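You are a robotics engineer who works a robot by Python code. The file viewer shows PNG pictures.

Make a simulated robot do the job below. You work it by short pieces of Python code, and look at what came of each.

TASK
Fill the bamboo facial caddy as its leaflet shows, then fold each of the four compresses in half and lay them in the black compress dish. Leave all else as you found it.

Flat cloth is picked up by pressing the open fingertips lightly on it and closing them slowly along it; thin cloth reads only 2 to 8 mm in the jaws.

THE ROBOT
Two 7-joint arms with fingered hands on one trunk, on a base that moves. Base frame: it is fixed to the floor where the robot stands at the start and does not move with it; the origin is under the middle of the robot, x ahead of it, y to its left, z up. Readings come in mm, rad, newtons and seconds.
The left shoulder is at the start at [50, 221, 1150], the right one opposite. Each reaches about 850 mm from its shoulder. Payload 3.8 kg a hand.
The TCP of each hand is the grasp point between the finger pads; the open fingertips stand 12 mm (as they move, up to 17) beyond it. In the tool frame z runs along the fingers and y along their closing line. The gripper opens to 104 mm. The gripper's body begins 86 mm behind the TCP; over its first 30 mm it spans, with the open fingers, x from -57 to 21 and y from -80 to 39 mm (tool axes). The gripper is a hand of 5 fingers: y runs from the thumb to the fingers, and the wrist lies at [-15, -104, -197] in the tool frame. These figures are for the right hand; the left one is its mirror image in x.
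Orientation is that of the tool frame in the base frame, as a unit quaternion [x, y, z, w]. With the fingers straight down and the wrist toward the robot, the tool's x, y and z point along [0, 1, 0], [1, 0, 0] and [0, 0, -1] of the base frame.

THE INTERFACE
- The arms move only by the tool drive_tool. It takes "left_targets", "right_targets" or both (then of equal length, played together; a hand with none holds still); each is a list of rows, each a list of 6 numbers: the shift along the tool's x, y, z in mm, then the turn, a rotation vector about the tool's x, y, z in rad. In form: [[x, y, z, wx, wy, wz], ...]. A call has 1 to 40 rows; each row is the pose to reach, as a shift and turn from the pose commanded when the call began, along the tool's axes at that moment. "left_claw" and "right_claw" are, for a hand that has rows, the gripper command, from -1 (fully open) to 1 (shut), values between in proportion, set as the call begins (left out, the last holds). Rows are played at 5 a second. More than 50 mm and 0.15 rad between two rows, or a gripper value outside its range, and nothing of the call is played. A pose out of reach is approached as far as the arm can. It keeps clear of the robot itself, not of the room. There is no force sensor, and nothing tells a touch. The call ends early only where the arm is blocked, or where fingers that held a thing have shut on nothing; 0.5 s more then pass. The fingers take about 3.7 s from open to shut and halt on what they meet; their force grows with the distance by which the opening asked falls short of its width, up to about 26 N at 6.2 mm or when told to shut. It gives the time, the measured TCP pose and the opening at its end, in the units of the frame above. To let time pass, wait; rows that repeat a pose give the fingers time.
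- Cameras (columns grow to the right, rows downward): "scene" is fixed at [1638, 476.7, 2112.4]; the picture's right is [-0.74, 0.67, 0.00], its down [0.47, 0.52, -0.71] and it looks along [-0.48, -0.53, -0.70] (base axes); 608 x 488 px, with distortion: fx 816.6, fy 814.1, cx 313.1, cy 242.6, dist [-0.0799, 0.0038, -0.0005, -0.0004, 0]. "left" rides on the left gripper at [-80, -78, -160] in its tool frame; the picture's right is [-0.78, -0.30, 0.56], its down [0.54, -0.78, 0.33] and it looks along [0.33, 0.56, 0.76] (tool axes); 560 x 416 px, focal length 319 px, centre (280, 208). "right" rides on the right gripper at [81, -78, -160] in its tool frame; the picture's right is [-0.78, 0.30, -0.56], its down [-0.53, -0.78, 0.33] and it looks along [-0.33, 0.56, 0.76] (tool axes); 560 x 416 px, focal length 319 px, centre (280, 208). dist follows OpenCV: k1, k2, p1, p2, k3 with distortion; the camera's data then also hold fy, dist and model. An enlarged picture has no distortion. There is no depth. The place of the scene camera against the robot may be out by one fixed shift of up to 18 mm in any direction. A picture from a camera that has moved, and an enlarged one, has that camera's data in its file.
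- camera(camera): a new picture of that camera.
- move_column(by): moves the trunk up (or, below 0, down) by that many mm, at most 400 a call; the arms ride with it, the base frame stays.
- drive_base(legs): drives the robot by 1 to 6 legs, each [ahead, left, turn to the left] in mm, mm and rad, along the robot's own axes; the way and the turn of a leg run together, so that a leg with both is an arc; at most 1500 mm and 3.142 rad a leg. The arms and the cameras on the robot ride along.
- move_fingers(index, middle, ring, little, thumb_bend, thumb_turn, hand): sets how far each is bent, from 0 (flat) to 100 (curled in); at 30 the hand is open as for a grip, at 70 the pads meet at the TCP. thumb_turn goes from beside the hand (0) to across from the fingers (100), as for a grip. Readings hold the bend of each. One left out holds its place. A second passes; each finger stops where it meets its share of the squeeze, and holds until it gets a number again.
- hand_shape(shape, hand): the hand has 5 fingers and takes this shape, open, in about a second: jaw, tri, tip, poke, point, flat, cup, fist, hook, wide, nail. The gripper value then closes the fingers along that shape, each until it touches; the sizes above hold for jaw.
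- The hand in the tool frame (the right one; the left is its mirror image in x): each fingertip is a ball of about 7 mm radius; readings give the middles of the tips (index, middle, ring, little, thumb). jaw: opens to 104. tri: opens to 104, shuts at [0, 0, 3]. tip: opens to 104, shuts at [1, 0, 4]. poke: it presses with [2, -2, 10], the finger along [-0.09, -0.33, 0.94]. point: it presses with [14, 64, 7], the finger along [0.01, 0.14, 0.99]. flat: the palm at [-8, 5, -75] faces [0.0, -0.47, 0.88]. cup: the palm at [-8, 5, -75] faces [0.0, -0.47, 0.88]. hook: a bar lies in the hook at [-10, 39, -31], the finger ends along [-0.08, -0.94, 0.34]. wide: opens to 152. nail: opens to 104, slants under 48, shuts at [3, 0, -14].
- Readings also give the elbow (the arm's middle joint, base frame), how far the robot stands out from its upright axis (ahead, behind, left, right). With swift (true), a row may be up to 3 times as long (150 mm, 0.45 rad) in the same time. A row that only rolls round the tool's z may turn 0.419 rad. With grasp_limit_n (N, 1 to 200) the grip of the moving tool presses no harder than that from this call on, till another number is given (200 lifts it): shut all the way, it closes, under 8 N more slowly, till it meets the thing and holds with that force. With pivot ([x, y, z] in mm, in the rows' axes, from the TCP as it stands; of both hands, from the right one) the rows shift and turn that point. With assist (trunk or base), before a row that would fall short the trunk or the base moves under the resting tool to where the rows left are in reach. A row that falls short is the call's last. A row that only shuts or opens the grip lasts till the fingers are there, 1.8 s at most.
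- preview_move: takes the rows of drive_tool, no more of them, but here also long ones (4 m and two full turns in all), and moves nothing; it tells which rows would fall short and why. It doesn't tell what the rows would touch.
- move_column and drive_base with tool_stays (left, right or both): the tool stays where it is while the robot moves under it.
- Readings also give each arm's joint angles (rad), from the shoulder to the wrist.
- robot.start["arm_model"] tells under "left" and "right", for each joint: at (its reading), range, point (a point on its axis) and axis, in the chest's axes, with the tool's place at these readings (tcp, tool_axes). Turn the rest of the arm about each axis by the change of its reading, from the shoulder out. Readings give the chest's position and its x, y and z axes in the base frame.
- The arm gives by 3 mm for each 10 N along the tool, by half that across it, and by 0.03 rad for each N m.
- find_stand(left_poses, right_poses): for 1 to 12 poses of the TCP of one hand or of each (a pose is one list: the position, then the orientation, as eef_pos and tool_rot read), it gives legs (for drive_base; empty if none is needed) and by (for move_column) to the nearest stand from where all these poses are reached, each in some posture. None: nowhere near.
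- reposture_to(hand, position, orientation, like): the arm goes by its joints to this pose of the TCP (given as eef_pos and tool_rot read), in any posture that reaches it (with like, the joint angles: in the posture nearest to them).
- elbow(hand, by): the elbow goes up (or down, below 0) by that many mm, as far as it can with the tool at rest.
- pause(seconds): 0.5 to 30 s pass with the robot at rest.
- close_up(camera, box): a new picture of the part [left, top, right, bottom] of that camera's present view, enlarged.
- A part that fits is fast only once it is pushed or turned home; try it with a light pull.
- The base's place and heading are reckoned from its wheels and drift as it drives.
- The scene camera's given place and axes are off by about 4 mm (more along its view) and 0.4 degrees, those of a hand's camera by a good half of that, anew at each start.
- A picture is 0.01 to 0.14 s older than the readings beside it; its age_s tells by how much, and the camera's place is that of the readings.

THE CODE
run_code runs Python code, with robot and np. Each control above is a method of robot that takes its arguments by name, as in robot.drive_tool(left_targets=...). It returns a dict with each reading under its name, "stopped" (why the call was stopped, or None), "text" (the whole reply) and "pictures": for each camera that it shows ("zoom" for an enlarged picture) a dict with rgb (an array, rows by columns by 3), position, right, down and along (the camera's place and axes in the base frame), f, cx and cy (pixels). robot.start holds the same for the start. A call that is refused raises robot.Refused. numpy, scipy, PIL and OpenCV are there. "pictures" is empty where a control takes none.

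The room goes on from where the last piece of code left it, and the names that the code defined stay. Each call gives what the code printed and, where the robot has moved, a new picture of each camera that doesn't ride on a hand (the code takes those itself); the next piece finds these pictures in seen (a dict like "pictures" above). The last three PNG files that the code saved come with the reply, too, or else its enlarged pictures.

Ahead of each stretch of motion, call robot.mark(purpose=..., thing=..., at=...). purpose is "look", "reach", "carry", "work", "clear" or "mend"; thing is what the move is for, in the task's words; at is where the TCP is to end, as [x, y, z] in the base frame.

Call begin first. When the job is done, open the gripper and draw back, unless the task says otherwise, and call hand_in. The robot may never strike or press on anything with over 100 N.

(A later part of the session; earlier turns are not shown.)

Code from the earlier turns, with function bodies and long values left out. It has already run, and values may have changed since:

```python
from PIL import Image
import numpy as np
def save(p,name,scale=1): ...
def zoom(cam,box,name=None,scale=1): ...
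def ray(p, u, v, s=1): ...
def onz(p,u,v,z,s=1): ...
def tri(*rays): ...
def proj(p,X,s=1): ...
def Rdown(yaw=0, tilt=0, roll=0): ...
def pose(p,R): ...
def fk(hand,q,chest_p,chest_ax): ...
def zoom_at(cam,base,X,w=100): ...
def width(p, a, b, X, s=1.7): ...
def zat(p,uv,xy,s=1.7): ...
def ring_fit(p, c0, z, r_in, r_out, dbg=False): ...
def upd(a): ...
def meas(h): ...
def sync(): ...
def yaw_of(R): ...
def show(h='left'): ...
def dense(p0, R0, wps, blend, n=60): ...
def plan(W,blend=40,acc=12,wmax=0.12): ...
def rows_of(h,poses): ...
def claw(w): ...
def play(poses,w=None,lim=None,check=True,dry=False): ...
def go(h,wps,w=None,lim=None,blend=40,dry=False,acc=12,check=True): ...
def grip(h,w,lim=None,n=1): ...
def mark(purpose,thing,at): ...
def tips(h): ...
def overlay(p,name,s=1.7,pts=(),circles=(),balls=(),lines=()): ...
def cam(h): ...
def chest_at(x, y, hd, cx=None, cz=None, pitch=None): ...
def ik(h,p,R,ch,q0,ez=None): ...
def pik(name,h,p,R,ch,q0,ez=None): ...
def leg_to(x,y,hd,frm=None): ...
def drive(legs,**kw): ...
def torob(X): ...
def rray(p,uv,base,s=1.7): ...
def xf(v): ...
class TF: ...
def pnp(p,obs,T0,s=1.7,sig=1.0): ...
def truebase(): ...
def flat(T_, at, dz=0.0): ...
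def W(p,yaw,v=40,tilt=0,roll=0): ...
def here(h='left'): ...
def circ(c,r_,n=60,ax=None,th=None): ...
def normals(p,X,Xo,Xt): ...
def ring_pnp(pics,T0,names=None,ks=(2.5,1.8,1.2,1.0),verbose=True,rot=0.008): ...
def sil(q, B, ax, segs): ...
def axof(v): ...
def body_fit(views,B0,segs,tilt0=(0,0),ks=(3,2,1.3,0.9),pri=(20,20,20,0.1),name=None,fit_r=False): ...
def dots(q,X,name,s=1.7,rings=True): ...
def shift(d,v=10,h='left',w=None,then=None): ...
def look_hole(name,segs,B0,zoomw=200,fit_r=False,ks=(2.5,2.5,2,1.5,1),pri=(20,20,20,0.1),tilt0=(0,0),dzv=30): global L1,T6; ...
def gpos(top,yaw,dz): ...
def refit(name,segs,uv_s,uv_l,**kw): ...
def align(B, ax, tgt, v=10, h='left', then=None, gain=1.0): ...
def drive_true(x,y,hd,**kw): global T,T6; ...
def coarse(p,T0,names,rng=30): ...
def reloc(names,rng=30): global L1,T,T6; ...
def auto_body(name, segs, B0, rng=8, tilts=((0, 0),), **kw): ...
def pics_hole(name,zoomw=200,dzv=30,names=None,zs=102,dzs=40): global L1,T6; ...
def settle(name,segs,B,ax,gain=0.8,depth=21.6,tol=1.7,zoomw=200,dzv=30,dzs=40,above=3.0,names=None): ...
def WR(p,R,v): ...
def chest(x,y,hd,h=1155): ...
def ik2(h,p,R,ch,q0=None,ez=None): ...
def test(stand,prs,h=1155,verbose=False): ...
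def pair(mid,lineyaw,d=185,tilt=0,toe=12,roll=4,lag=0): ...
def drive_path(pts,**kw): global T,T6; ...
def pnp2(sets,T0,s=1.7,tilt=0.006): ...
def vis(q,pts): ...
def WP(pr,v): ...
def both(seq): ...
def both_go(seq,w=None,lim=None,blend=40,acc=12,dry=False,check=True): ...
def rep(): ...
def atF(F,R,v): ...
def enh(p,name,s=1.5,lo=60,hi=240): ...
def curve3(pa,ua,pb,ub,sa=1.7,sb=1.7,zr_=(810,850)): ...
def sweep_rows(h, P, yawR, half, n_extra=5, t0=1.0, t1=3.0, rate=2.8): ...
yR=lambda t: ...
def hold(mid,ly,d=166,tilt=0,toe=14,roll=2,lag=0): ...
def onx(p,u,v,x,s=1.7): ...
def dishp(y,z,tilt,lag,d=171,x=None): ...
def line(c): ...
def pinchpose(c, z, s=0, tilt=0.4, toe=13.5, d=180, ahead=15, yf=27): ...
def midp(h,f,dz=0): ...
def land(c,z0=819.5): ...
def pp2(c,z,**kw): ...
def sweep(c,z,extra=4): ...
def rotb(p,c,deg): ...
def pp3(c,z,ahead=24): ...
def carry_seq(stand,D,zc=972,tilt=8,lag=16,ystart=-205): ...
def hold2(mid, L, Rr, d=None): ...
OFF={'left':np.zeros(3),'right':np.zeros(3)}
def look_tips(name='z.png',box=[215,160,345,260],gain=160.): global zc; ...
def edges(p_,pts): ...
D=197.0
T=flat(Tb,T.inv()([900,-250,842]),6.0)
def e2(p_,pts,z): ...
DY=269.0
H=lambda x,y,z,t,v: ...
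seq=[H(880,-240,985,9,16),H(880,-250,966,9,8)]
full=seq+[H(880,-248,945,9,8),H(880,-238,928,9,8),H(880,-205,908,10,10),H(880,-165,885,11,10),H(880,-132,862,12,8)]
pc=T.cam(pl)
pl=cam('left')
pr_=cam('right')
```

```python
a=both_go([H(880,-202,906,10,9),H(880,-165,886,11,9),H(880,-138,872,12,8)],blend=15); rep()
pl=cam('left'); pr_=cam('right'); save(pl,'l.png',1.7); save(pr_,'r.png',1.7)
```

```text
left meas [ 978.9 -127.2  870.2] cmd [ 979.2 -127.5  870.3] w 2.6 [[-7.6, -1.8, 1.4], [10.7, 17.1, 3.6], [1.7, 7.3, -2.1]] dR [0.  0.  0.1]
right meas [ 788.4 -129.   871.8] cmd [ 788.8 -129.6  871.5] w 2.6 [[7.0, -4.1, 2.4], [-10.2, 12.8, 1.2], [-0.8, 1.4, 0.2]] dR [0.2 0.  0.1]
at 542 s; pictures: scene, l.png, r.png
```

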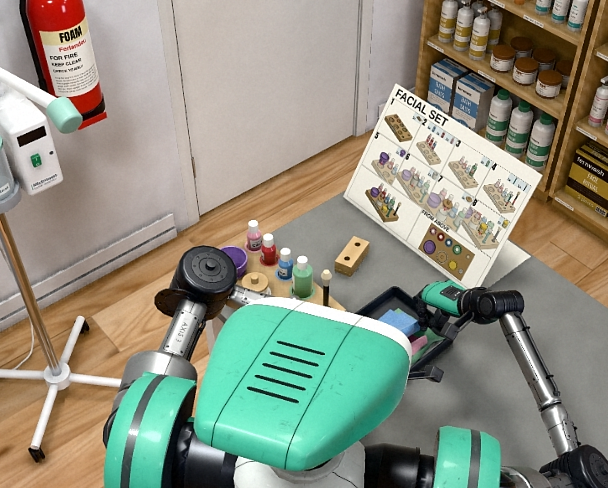

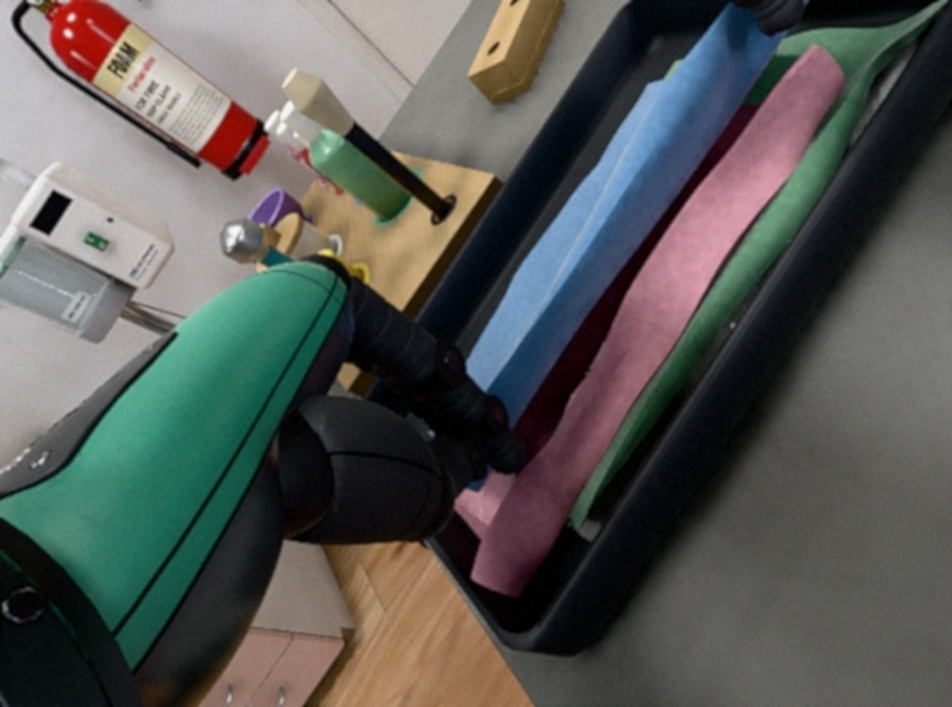

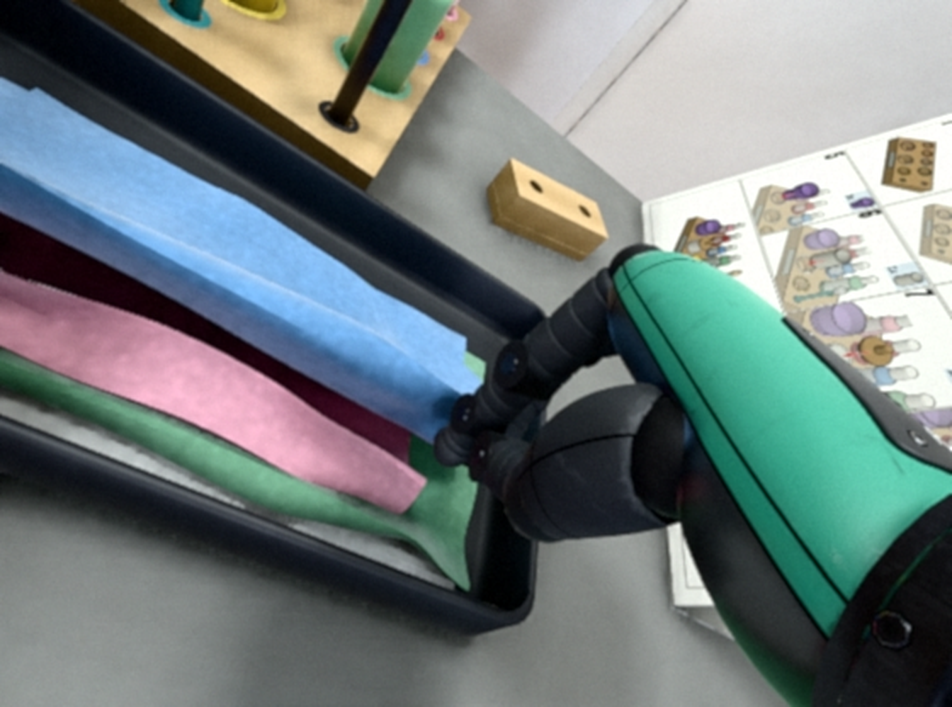

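```python
pc=T.cam(pl); rc=T.cam(pr_)
print([onz(rc,*uv,822,1.7).round().tolist() for uv in [(0,77),(35,88),(220,190),(466,337)]])
print([onz(pc,*uv,822,1.7).round().tolist() for uv in [(648,84),(520,265),(470,350)]])
print(tri(ray(pc,648,84,1.7),ray(rc,466,337,1.7)),tri(ray(pc,815,45,1.7),ray(rc,425,480,1.7)))
zs=zoom('scene',[360,280,460,380],'zs.png',1.5)
z1=zoom('right',[0,20,160,140],'zr.png',1.5)
```

```text
[[1001.0, -233.0, 822.0], [991.0, -238.0, 822.0], [914.0, -240.0, 822.0], [773.0, -236.0, 822.0]]
[[773.0, -225.0, 822.0], [895.0, -232.0, 822.0], [950.0, -228.0, 822.0]]
(array([ 774.3, -227.4,  824.7]), [4.1, 4.1]) (array([ 795.8, -116.8,  858. ]), [4.1, 4.1])
at 542 s; pictures: zs.png, zr.png
```

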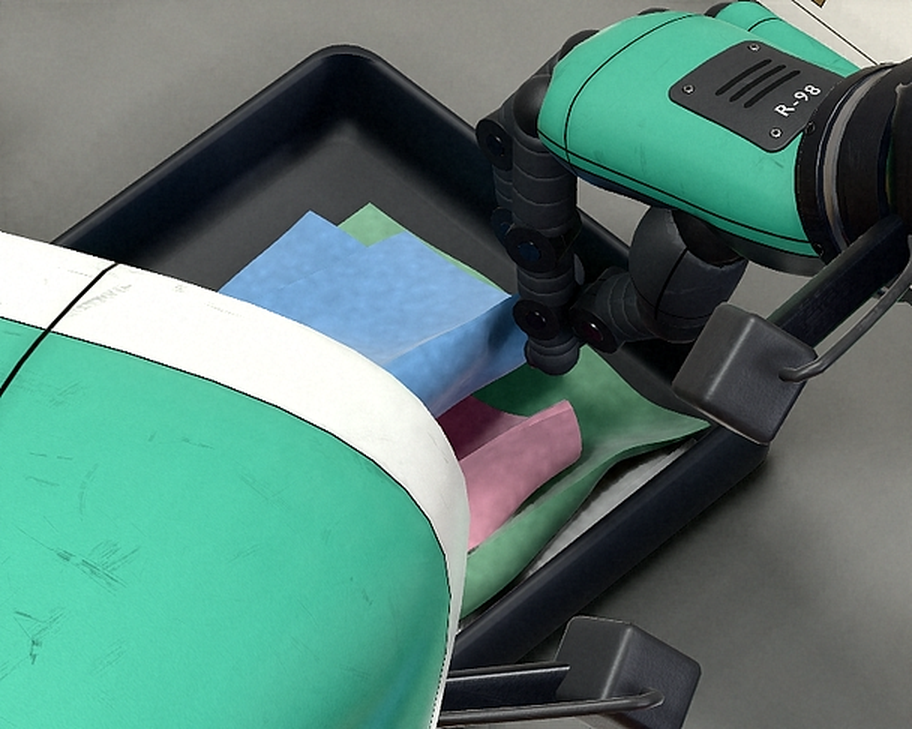

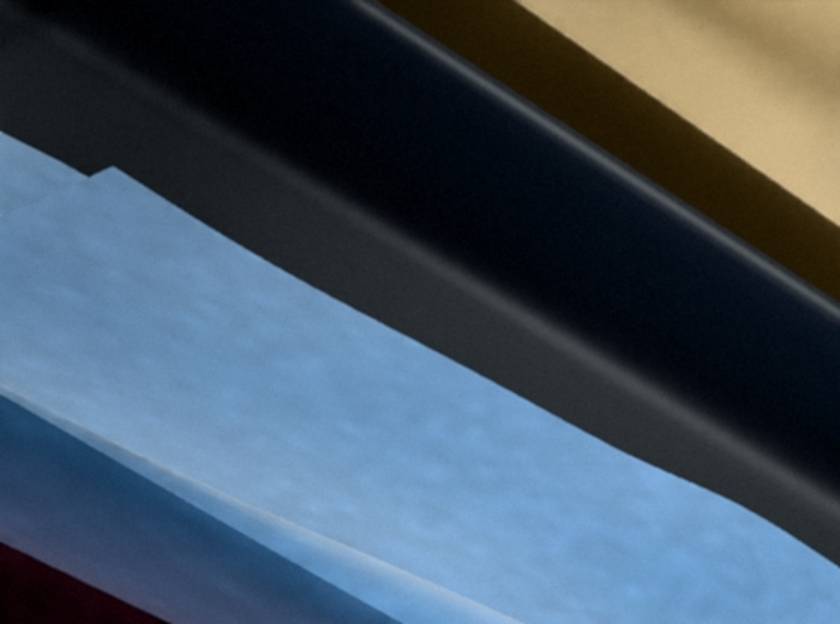

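```python
def H2(Lp,Rp_,t,v):
    d=np.array(Lp,float)-np.array(Rp_,float); ly=270+np.degrees(np.arctan2(d[1],d[0]))
    pr=hold((np.array(Lp)+np.array(Rp_))/2,ly,d=np.hypot(d[0],d[1]),tilt=t,lag=16+ly-DY,toe=12.5)
    pr={h:(pr[h][0]+[0,0,s*d[2]/2],pr[h][1]) for h,s in(('left',1),('right',-1))}
    return WP(pr,v)
a=both_go([H2([978.3,-134,857],[781.7,-143,850],12,5)],blend=5); rep()
pl=cam('left'); pr_=cam('right'); save(pl,'l.png',1.7); save(pr_,'r.png',1.7)
zs=zoom('scene',[360,280,460,380],'zs.png',1.5)
```

```text
left meas [ 978.2 -121.4  854.8] cmd [ 979.  -121.8  855.3] w 2.6 [[-7.6, -1.8, 1.4], [10.7, 17.1, 3.6], [1.7, 7.3, -2.1]] dR [-0.   0.   0.1]
right meas [ 789.2 -136.1  850. ] cmd [ 789.  -136.3  849.6] w 2.6 [[7.0, -4.1, 2.4], [-10.2, 12.8, 1.2], [-0.8, 1.4, 0.2]] dR [-0.2 -0.3  0. ]
at 544 s; pictures: scene, l.png, r.png, zs.png
```

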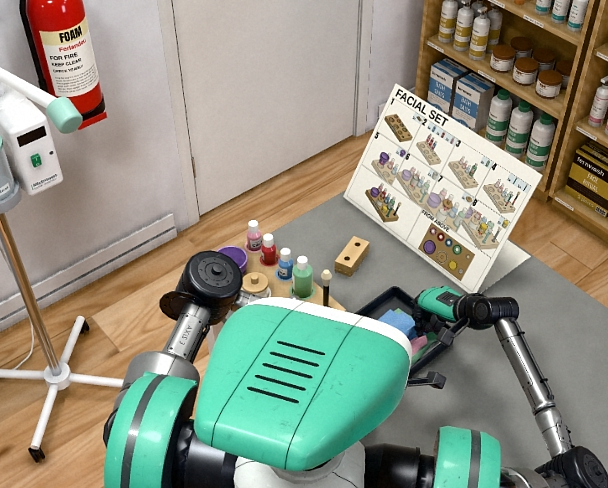

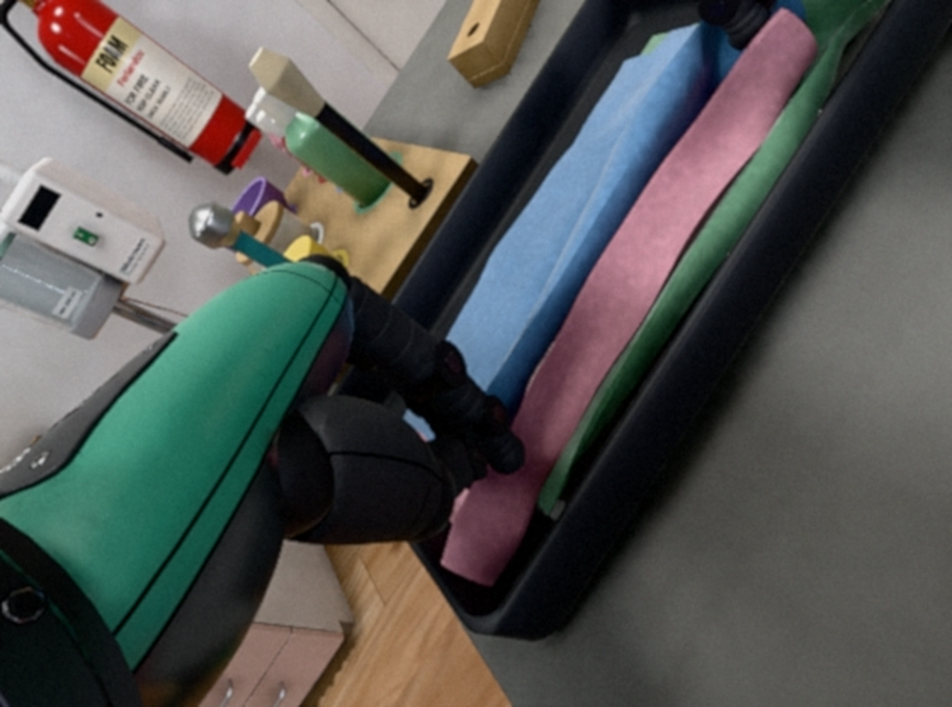

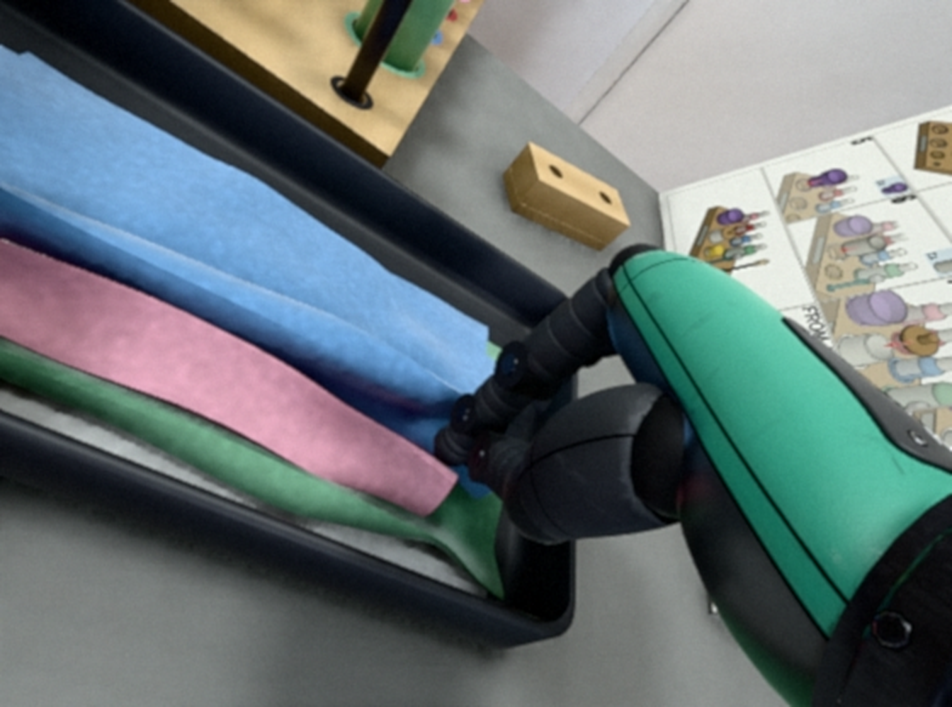

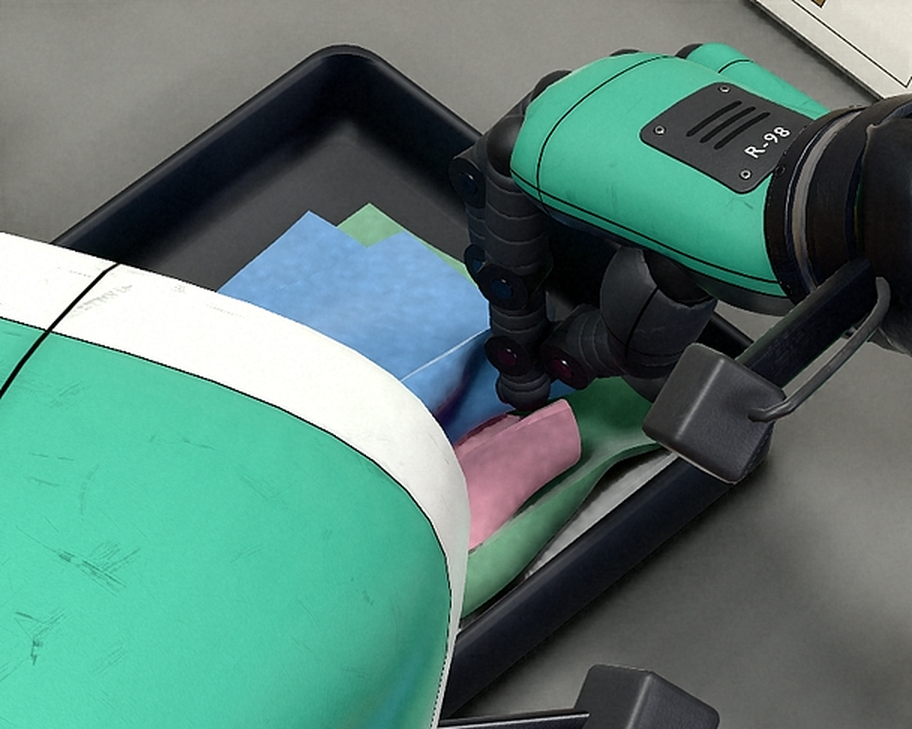

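```python
A=onz(zs,310,210,814,1.5); B=onz(zs,405,232,818,1.5); G=onz(zs,369,203,814,1.5); print(A,B,G,np.linalg.norm((A-B)[:2]))
z1=zoom('right',[200,140,330,240],'zr.png',1.5); z2=zoom('left',[320,0,450,100],'zl.png',1.5)
```

```text
[ 769.5 -242.9  814. ] [ 757.9 -216.6  818. ] [ 754.9 -233.3  814. ] 28.743600497342413
at 544 s; pictures: zr.png, zl.png
```

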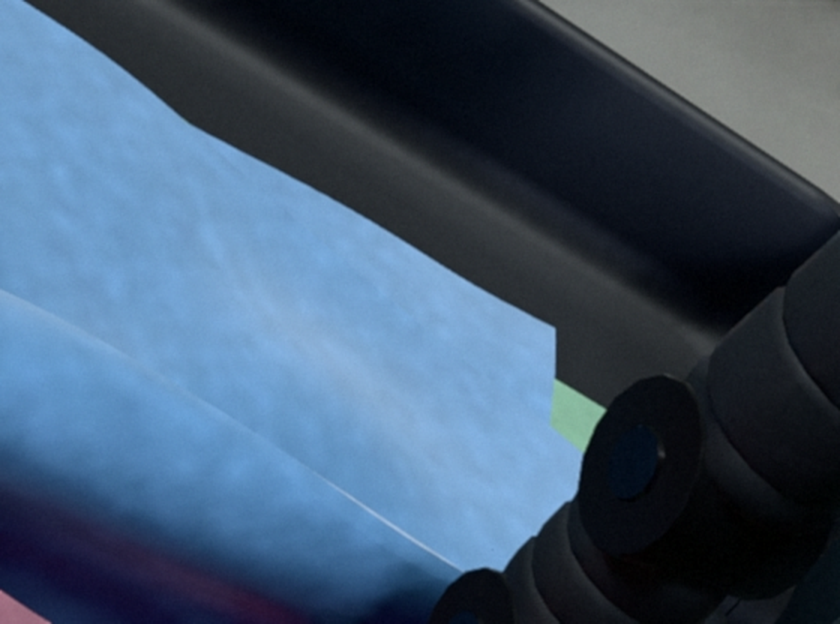

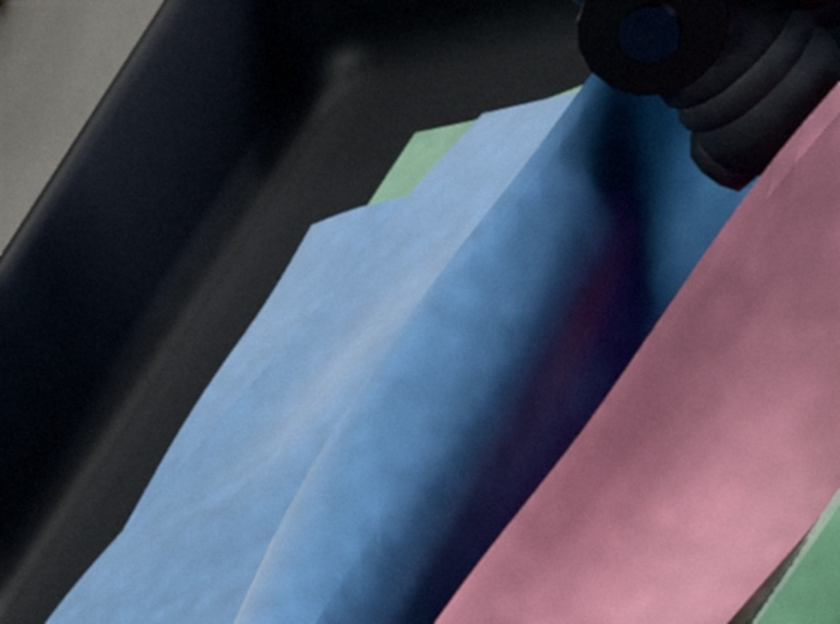

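```python
import cv2
def stretch(p,name,s=1.5):
    im=p['rgb'].astype(np.float32); m=(im[...,2]>im[...,0]+35)&(im[...,2]>150)
    g=cv2.GaussianBlur(im.mean(2),(0,0),1.0); lo,hi=np.percentile(g[m],[3,99.5])
    o=np.clip((g-lo)/(hi-lo),0,1)*255
    Image.fromarray(o.astype(np.uint8)).resize((int(o.shape[1]*s),int(o.shape[0]*s)),Image.LANCZOS).save(name)
z0=zoom('scene',[378,298,428,338]); stretch(z0,'zs.png')
stretch(z1,'zr.png'); stretch(z2,'zl.png')
```

```text
at 544 s; pictures: zs.png, zr.png, zl.png
```

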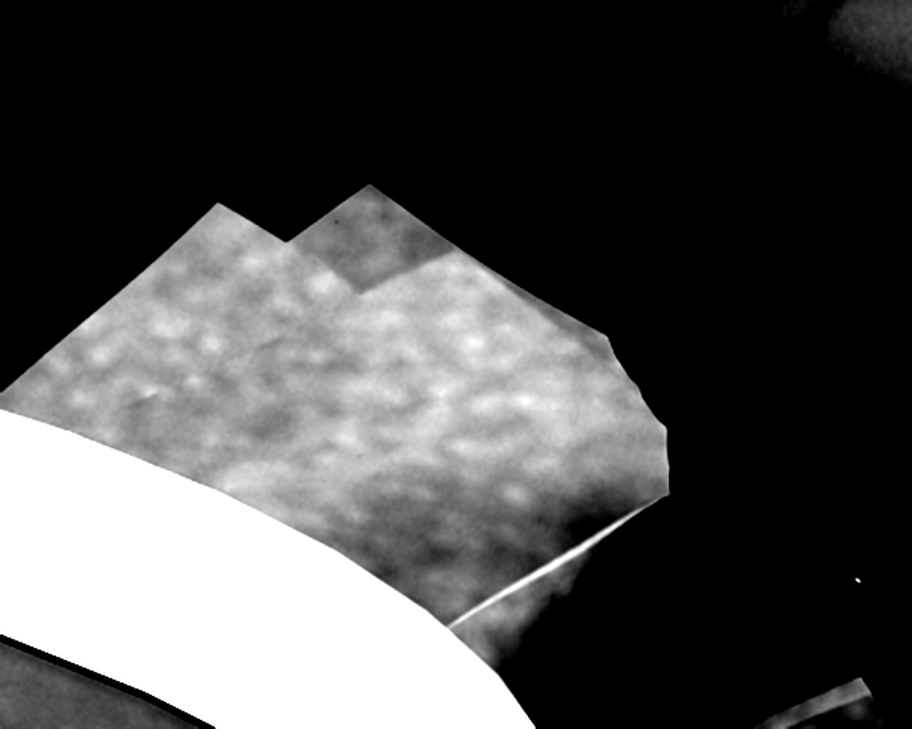

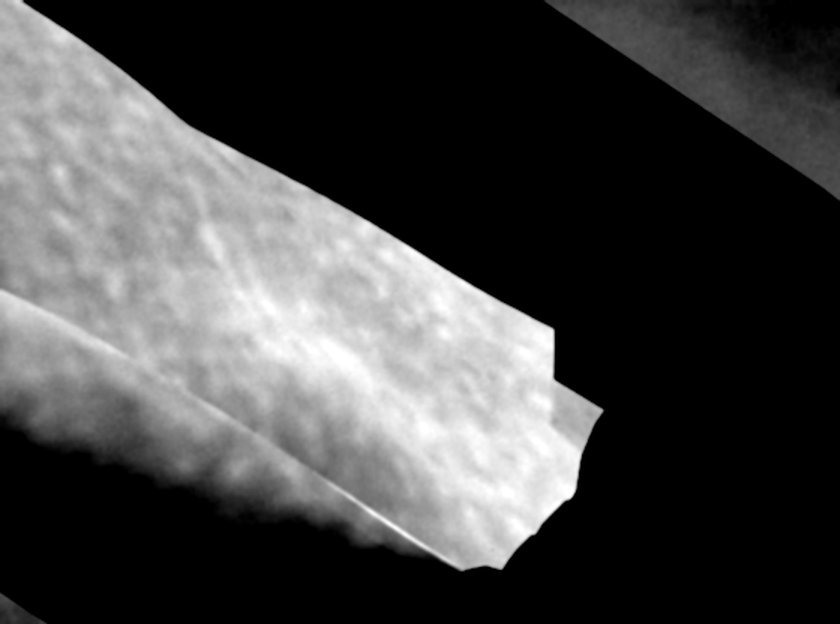

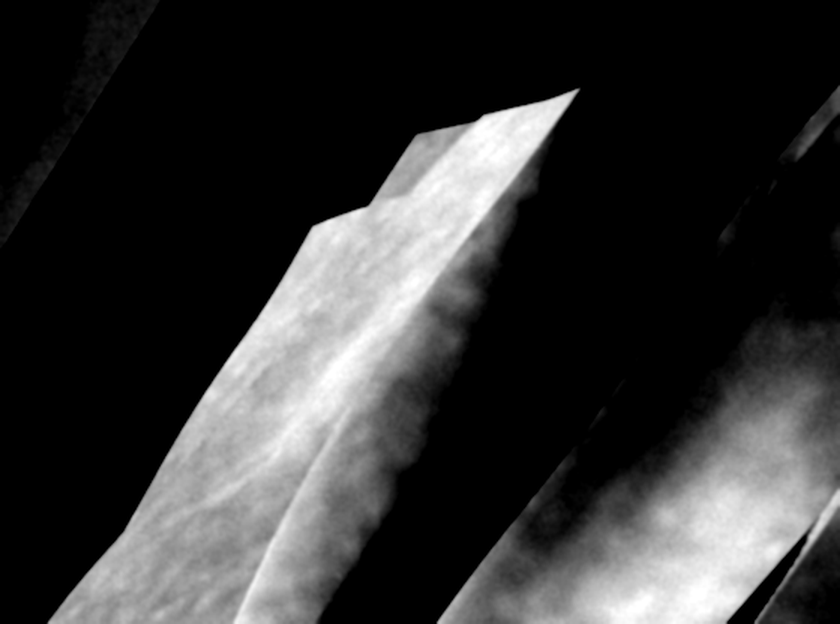

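```python
robot.mark(purpose='mend',thing='blue compress',at=T.inv()([978,-134,857]).tolist())
def H3(yl,zl_,yr,zr_,t,v,xl=978.4):
    dx=np.sqrt(D**2-(yl-yr)**2-(zl_-zr_)**2)
    return H2([xl,yl,zl_],[xl-dx,yr,zr_],t,v)
up=[H3(-165,884,-168,882,11,10),H3(-203,906,-203,906,10,10),H3(-230,922,-230,922,9,9),H3(-243,934,-243,932,9,7)]
down=[H3(-229,922,-233,914,9,7),H3(-203,906,-210,893,10,8),H3(-166,886,-184,868,11,8),H3(-135,860,-162,847,12,6)]
both_go(up+down,dry=True)
a=both_go(up,blend=12); rep()
pl=cam('left'); pr_=cam('right'); save(pl,'l.png',1.7); save(pr_,'r.png',1.7)
zs=zoom('scene',[350,260,450,360],'zs.png',1.5)
```

```text
33 rows every row is in reach
left fingertips at the last pose, as now bent (base frame): [[1035.0, -90.0, 850.0], [1044.0, -114.0, 853.0], [1063.0, -87.0, 919.0], [1075.0, -89.0, 925.0], [1040.0, -101.0, 856.0]]
right fingertips at the last pose, as now bent (base frame): [[867.0, -151.0, 839.0], [851.0, -169.0, 842.0], [828.0, -141.0, 902.0], [816.0, -139.0, 906.0], [858.0, -156.0, 841.0]]
left meas [ 978.1 -230.   933.3] cmd [ 979.1 -230.7  932.9] w 2.6 [[-7.6, -1.8, 1.4], [10.7, 17.1, 3.6], [1.7, 7.3, -2.1]] dR [-0.2  0.2  0. ]
right meas [ 788.9 -236.   932.2] cmd [ 788.7 -236.3  931.9] w 2.6 [[7.0, -4.1, 2.4], [-10.2, 12.8, 1.2], [-0.8, 1.4, 0.2]] dR [-0.3 -0.1  0.1]
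at 548 s; pictures: scene, l.png, r.png, zs.png
```

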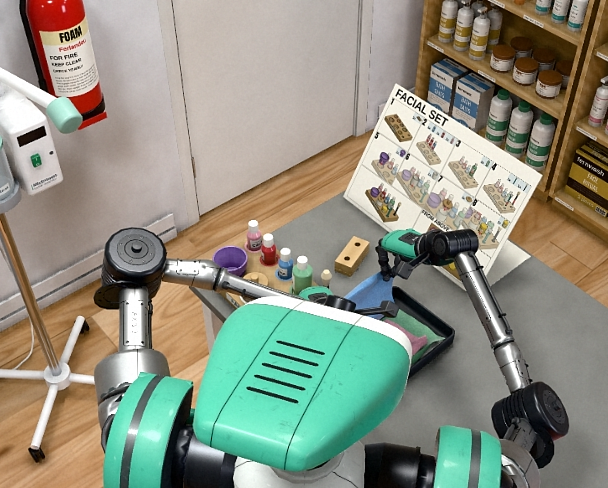

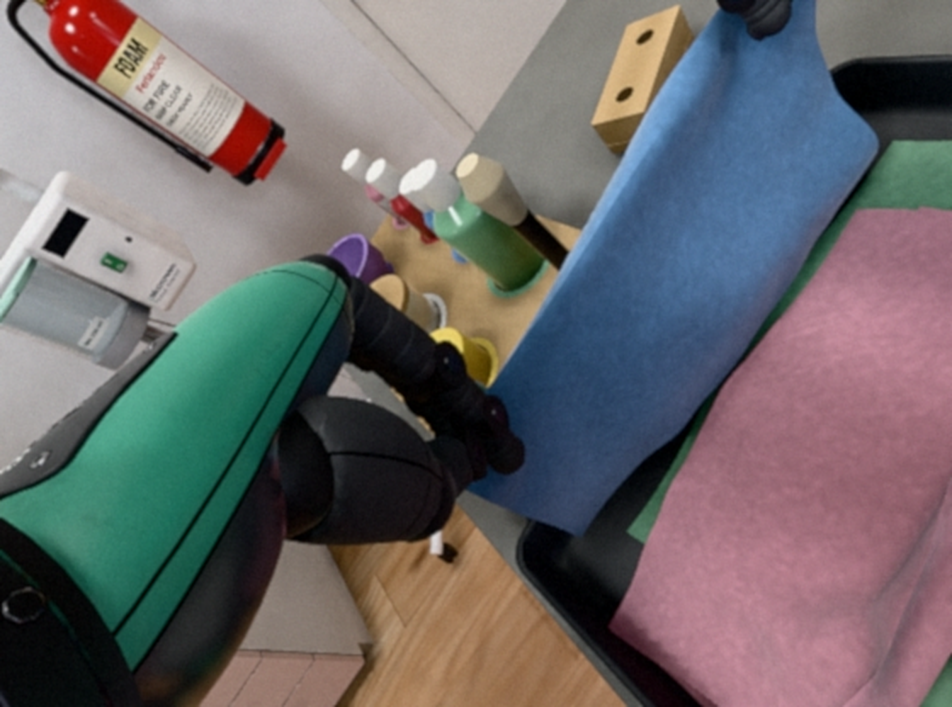

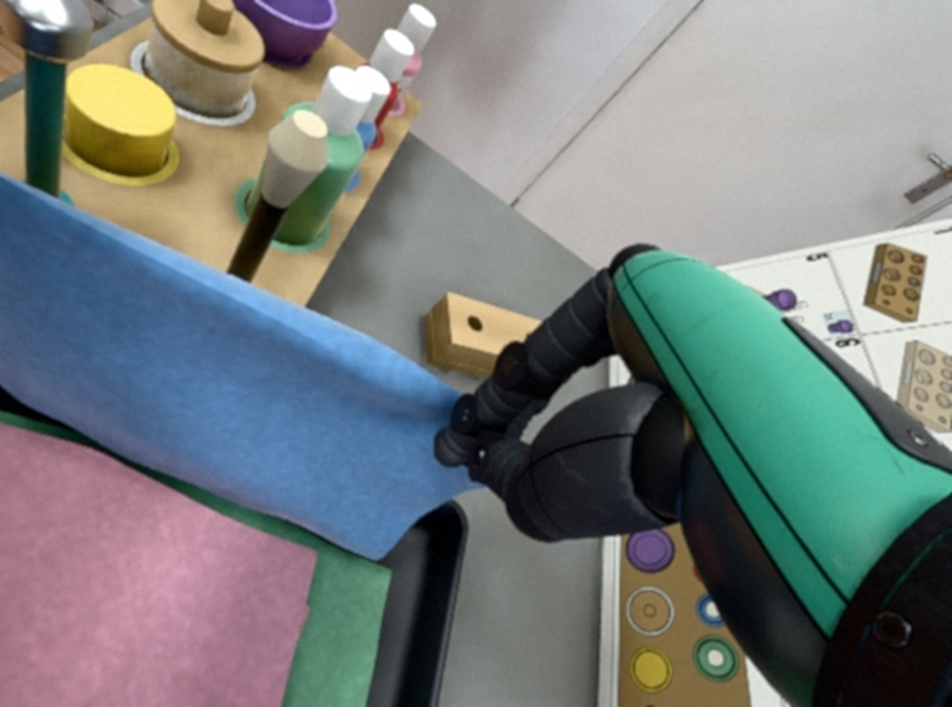

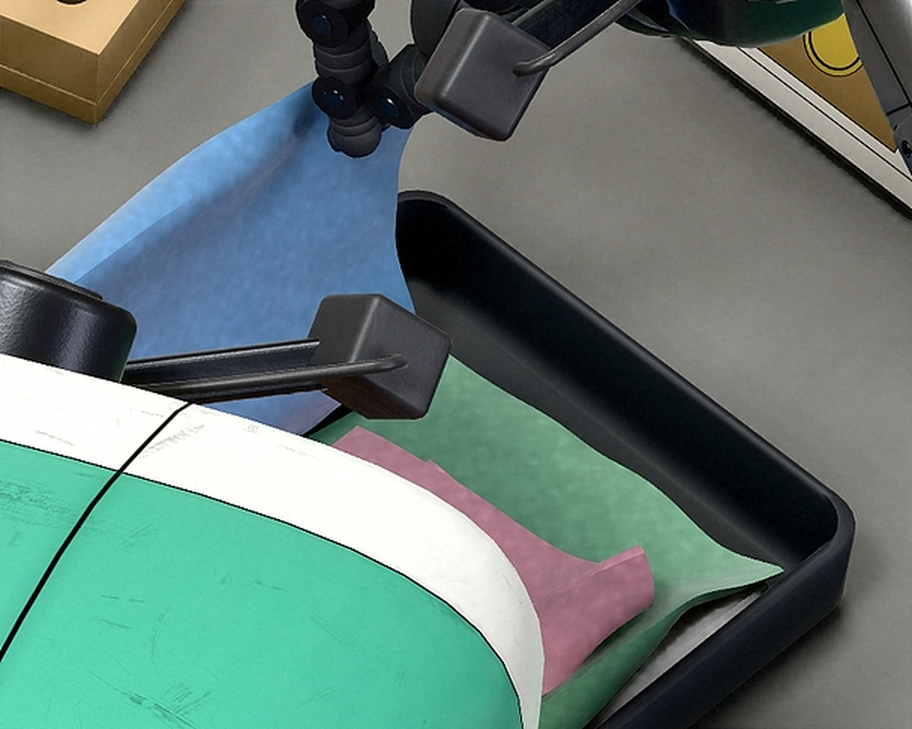

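```python
a=both_go(down,blend=12); rep()
pl=cam('left'); pr_=cam('right'); save(pl,'l.png',1.7); save(pr_,'r.png',1.7)
zs=zoom('scene',[360,280,460,380],'zs.png',1.5)
```

```text
left meas [ 978.2 -121.6  858.1] cmd [ 979.1 -122.8  858.3] w 2.6 [[-7.1, -3.5, 1.2], [10.7, 17.1, 3.6], [1.7, 7.3, -2.1]] dR [-0.1 -0.3  0. ]
right meas [ 791.4 -154.5  846.9] cmd [ 791.  -155.3  846.8] w 2.6 [[7.0, -4.1, 2.4], [-10.2, 12.8, 1.2], [-2.1, 0.4, -1.9]] dR [-0.1  0.1 -0.2]
at 552 s; pictures: scene, l.png, r.png, zs.png
```

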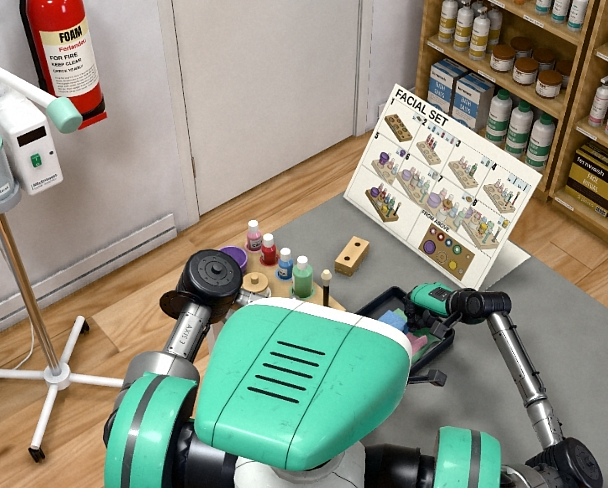

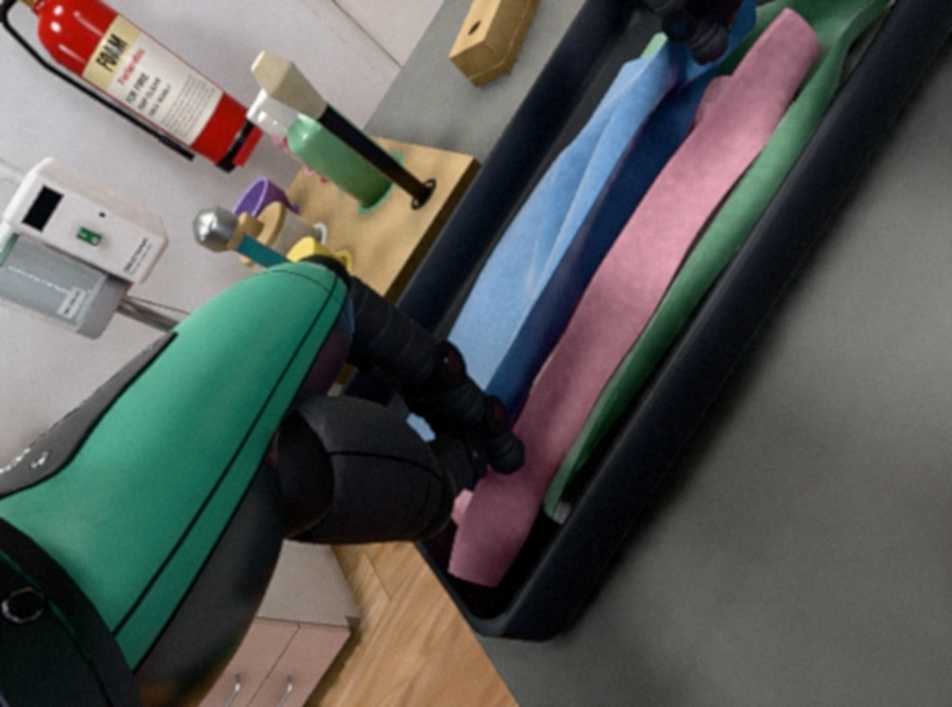

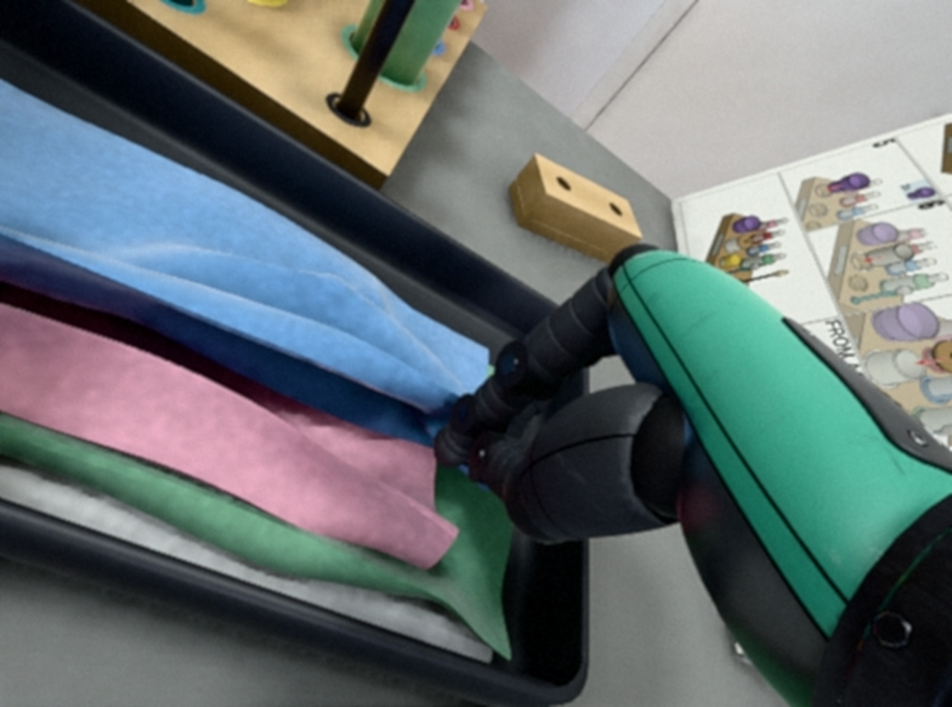

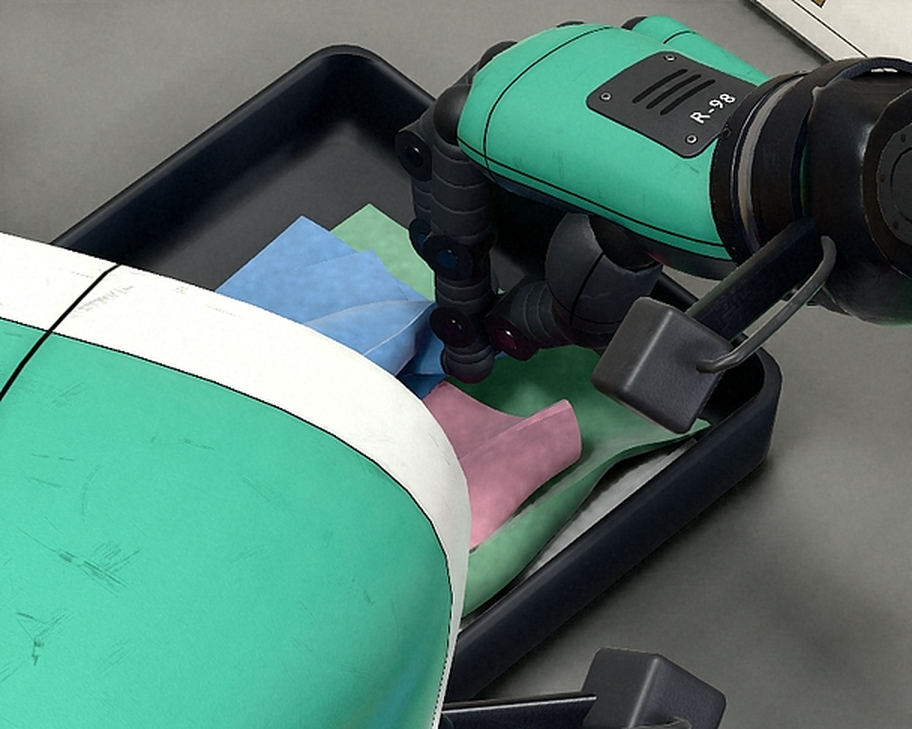

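```python
A=onz(zs,302,216,814,1.5); B=onz(zs,372,250,818,1.5); print(A,B,np.linalg.norm((A-B)[:2]))
z0=zoom('scene',[378,298,428,338],'zs.png',1.5)
z1=zoom('right',[130,130,300,270],'zr.png',1.5); z2=zoom('left',[280,0,460,200],'zl.png',1.5)
```

```text
[ 772.8 -242.9  814. ] [ 769.8 -218.3  818. ] 24.764289433426956
at 552 s; pictures: zs.png, zr.png, zl.png
```

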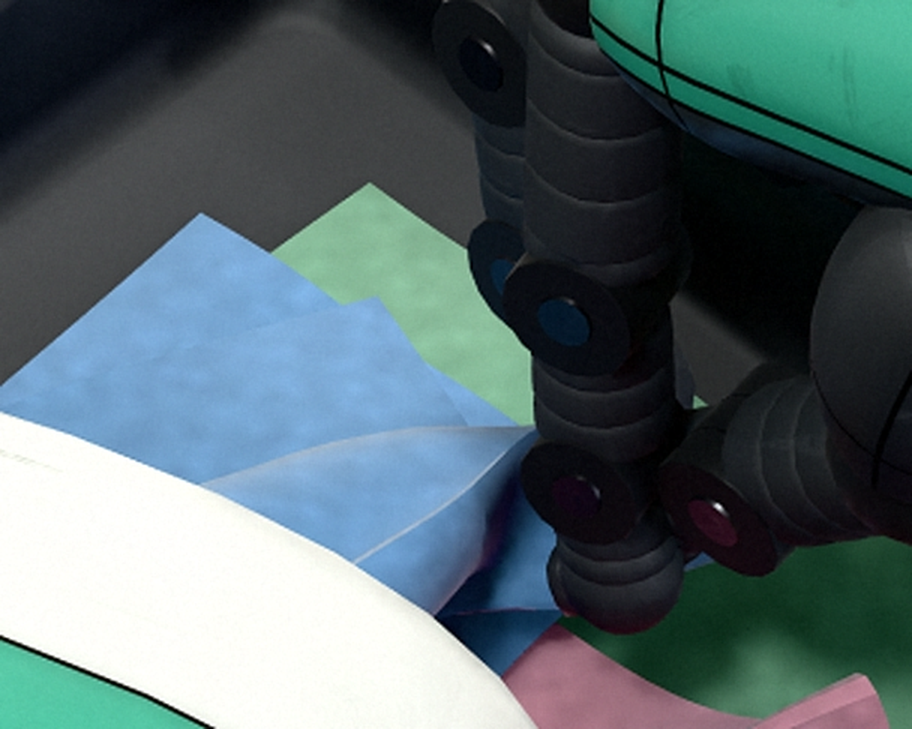

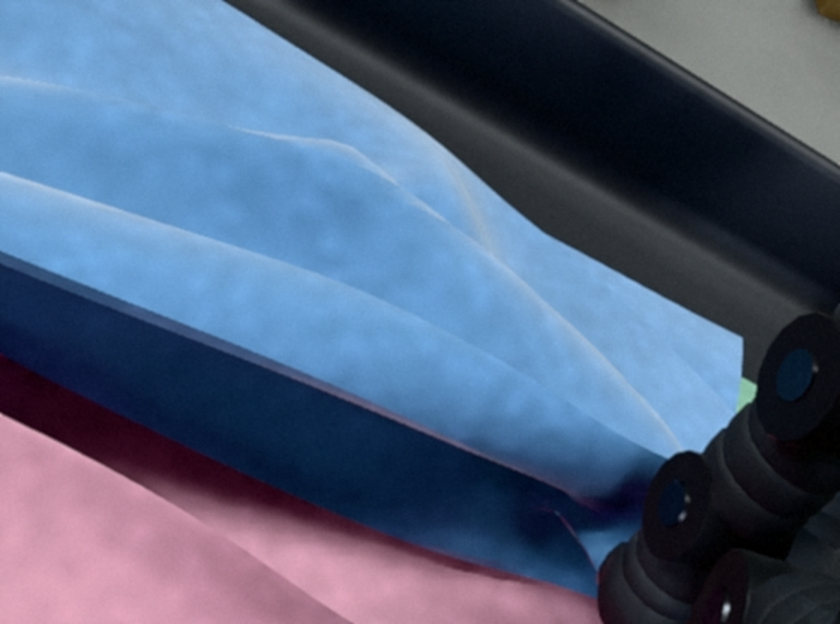

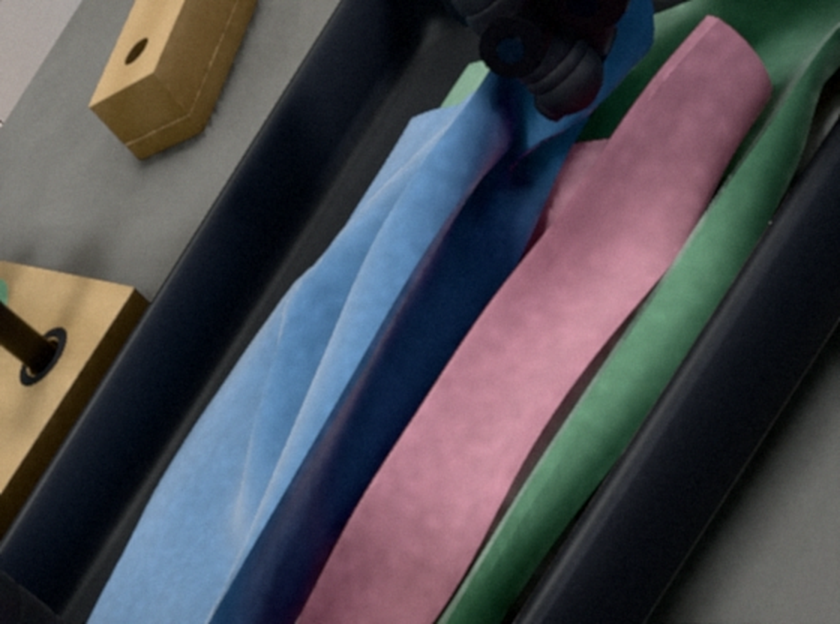

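```python
up=[H3(-166,886,-186,872,11,10),H3(-203,906,-214,900,10,10),H3(-230,922,-240,922,9,9),H3(-242,933,-254,931,9,6)]
down=[H3(-240,930,-255,903,9,6),H3(-230,922,-243,891,9,7),H3(-203,906,-215,879,10,8),H3(-166,886,-186,863,11,8),H3(-136,860,-163,847,12,6)]
both_go(up+down,dry=True)
a=both_go(up+down[:1],blend=5); rep()
pl=cam('left'); pr_=cam('right'); save(pl,'l.png',1.7); save(pr_,'r.png',1.7)
zs=zoom('scene',[350,260,450,360],'zs.png',1.5)
```

```text
37 rows every row is in reach
left fingertips at the last pose, as now bent (base frame): [[1035.0, -91.0, 850.0], [1044.0, -115.0, 853.0], [1063.0, -88.0, 919.0], [1075.0, -90.0, 925.0], [1040.0, -102.0, 856.0]]
right fingertips at the last pose, as now bent (base frame): [[867.0, -152.0, 839.0], [851.0, -170.0, 842.0], [829.0, -142.0, 902.0], [816.0, -140.0, 906.0], [858.0, -157.0, 842.0]]
left meas [ 978.3 -227.5  929. ] cmd [ 979.1 -227.7  928.9] w 2.6 [[-7.1, -3.5, 1.2], [10.7, 17.1, 3.6], [1.7, 7.3, -2.1]] dR [-0.2  0.1 -0.1]
right meas [ 791.2 -248.1  903.6] cmd [ 791.1 -248.3  903. ] w 2.6 [[7.0, -4.1, 2.4], [-10.2, 12.8, 1.2], [-2.1, 0.4, -1.9]] dR [-0.1 -0.3 -0.1]
at 557 s; pictures: scene, l.png, r.png, zs.png
```

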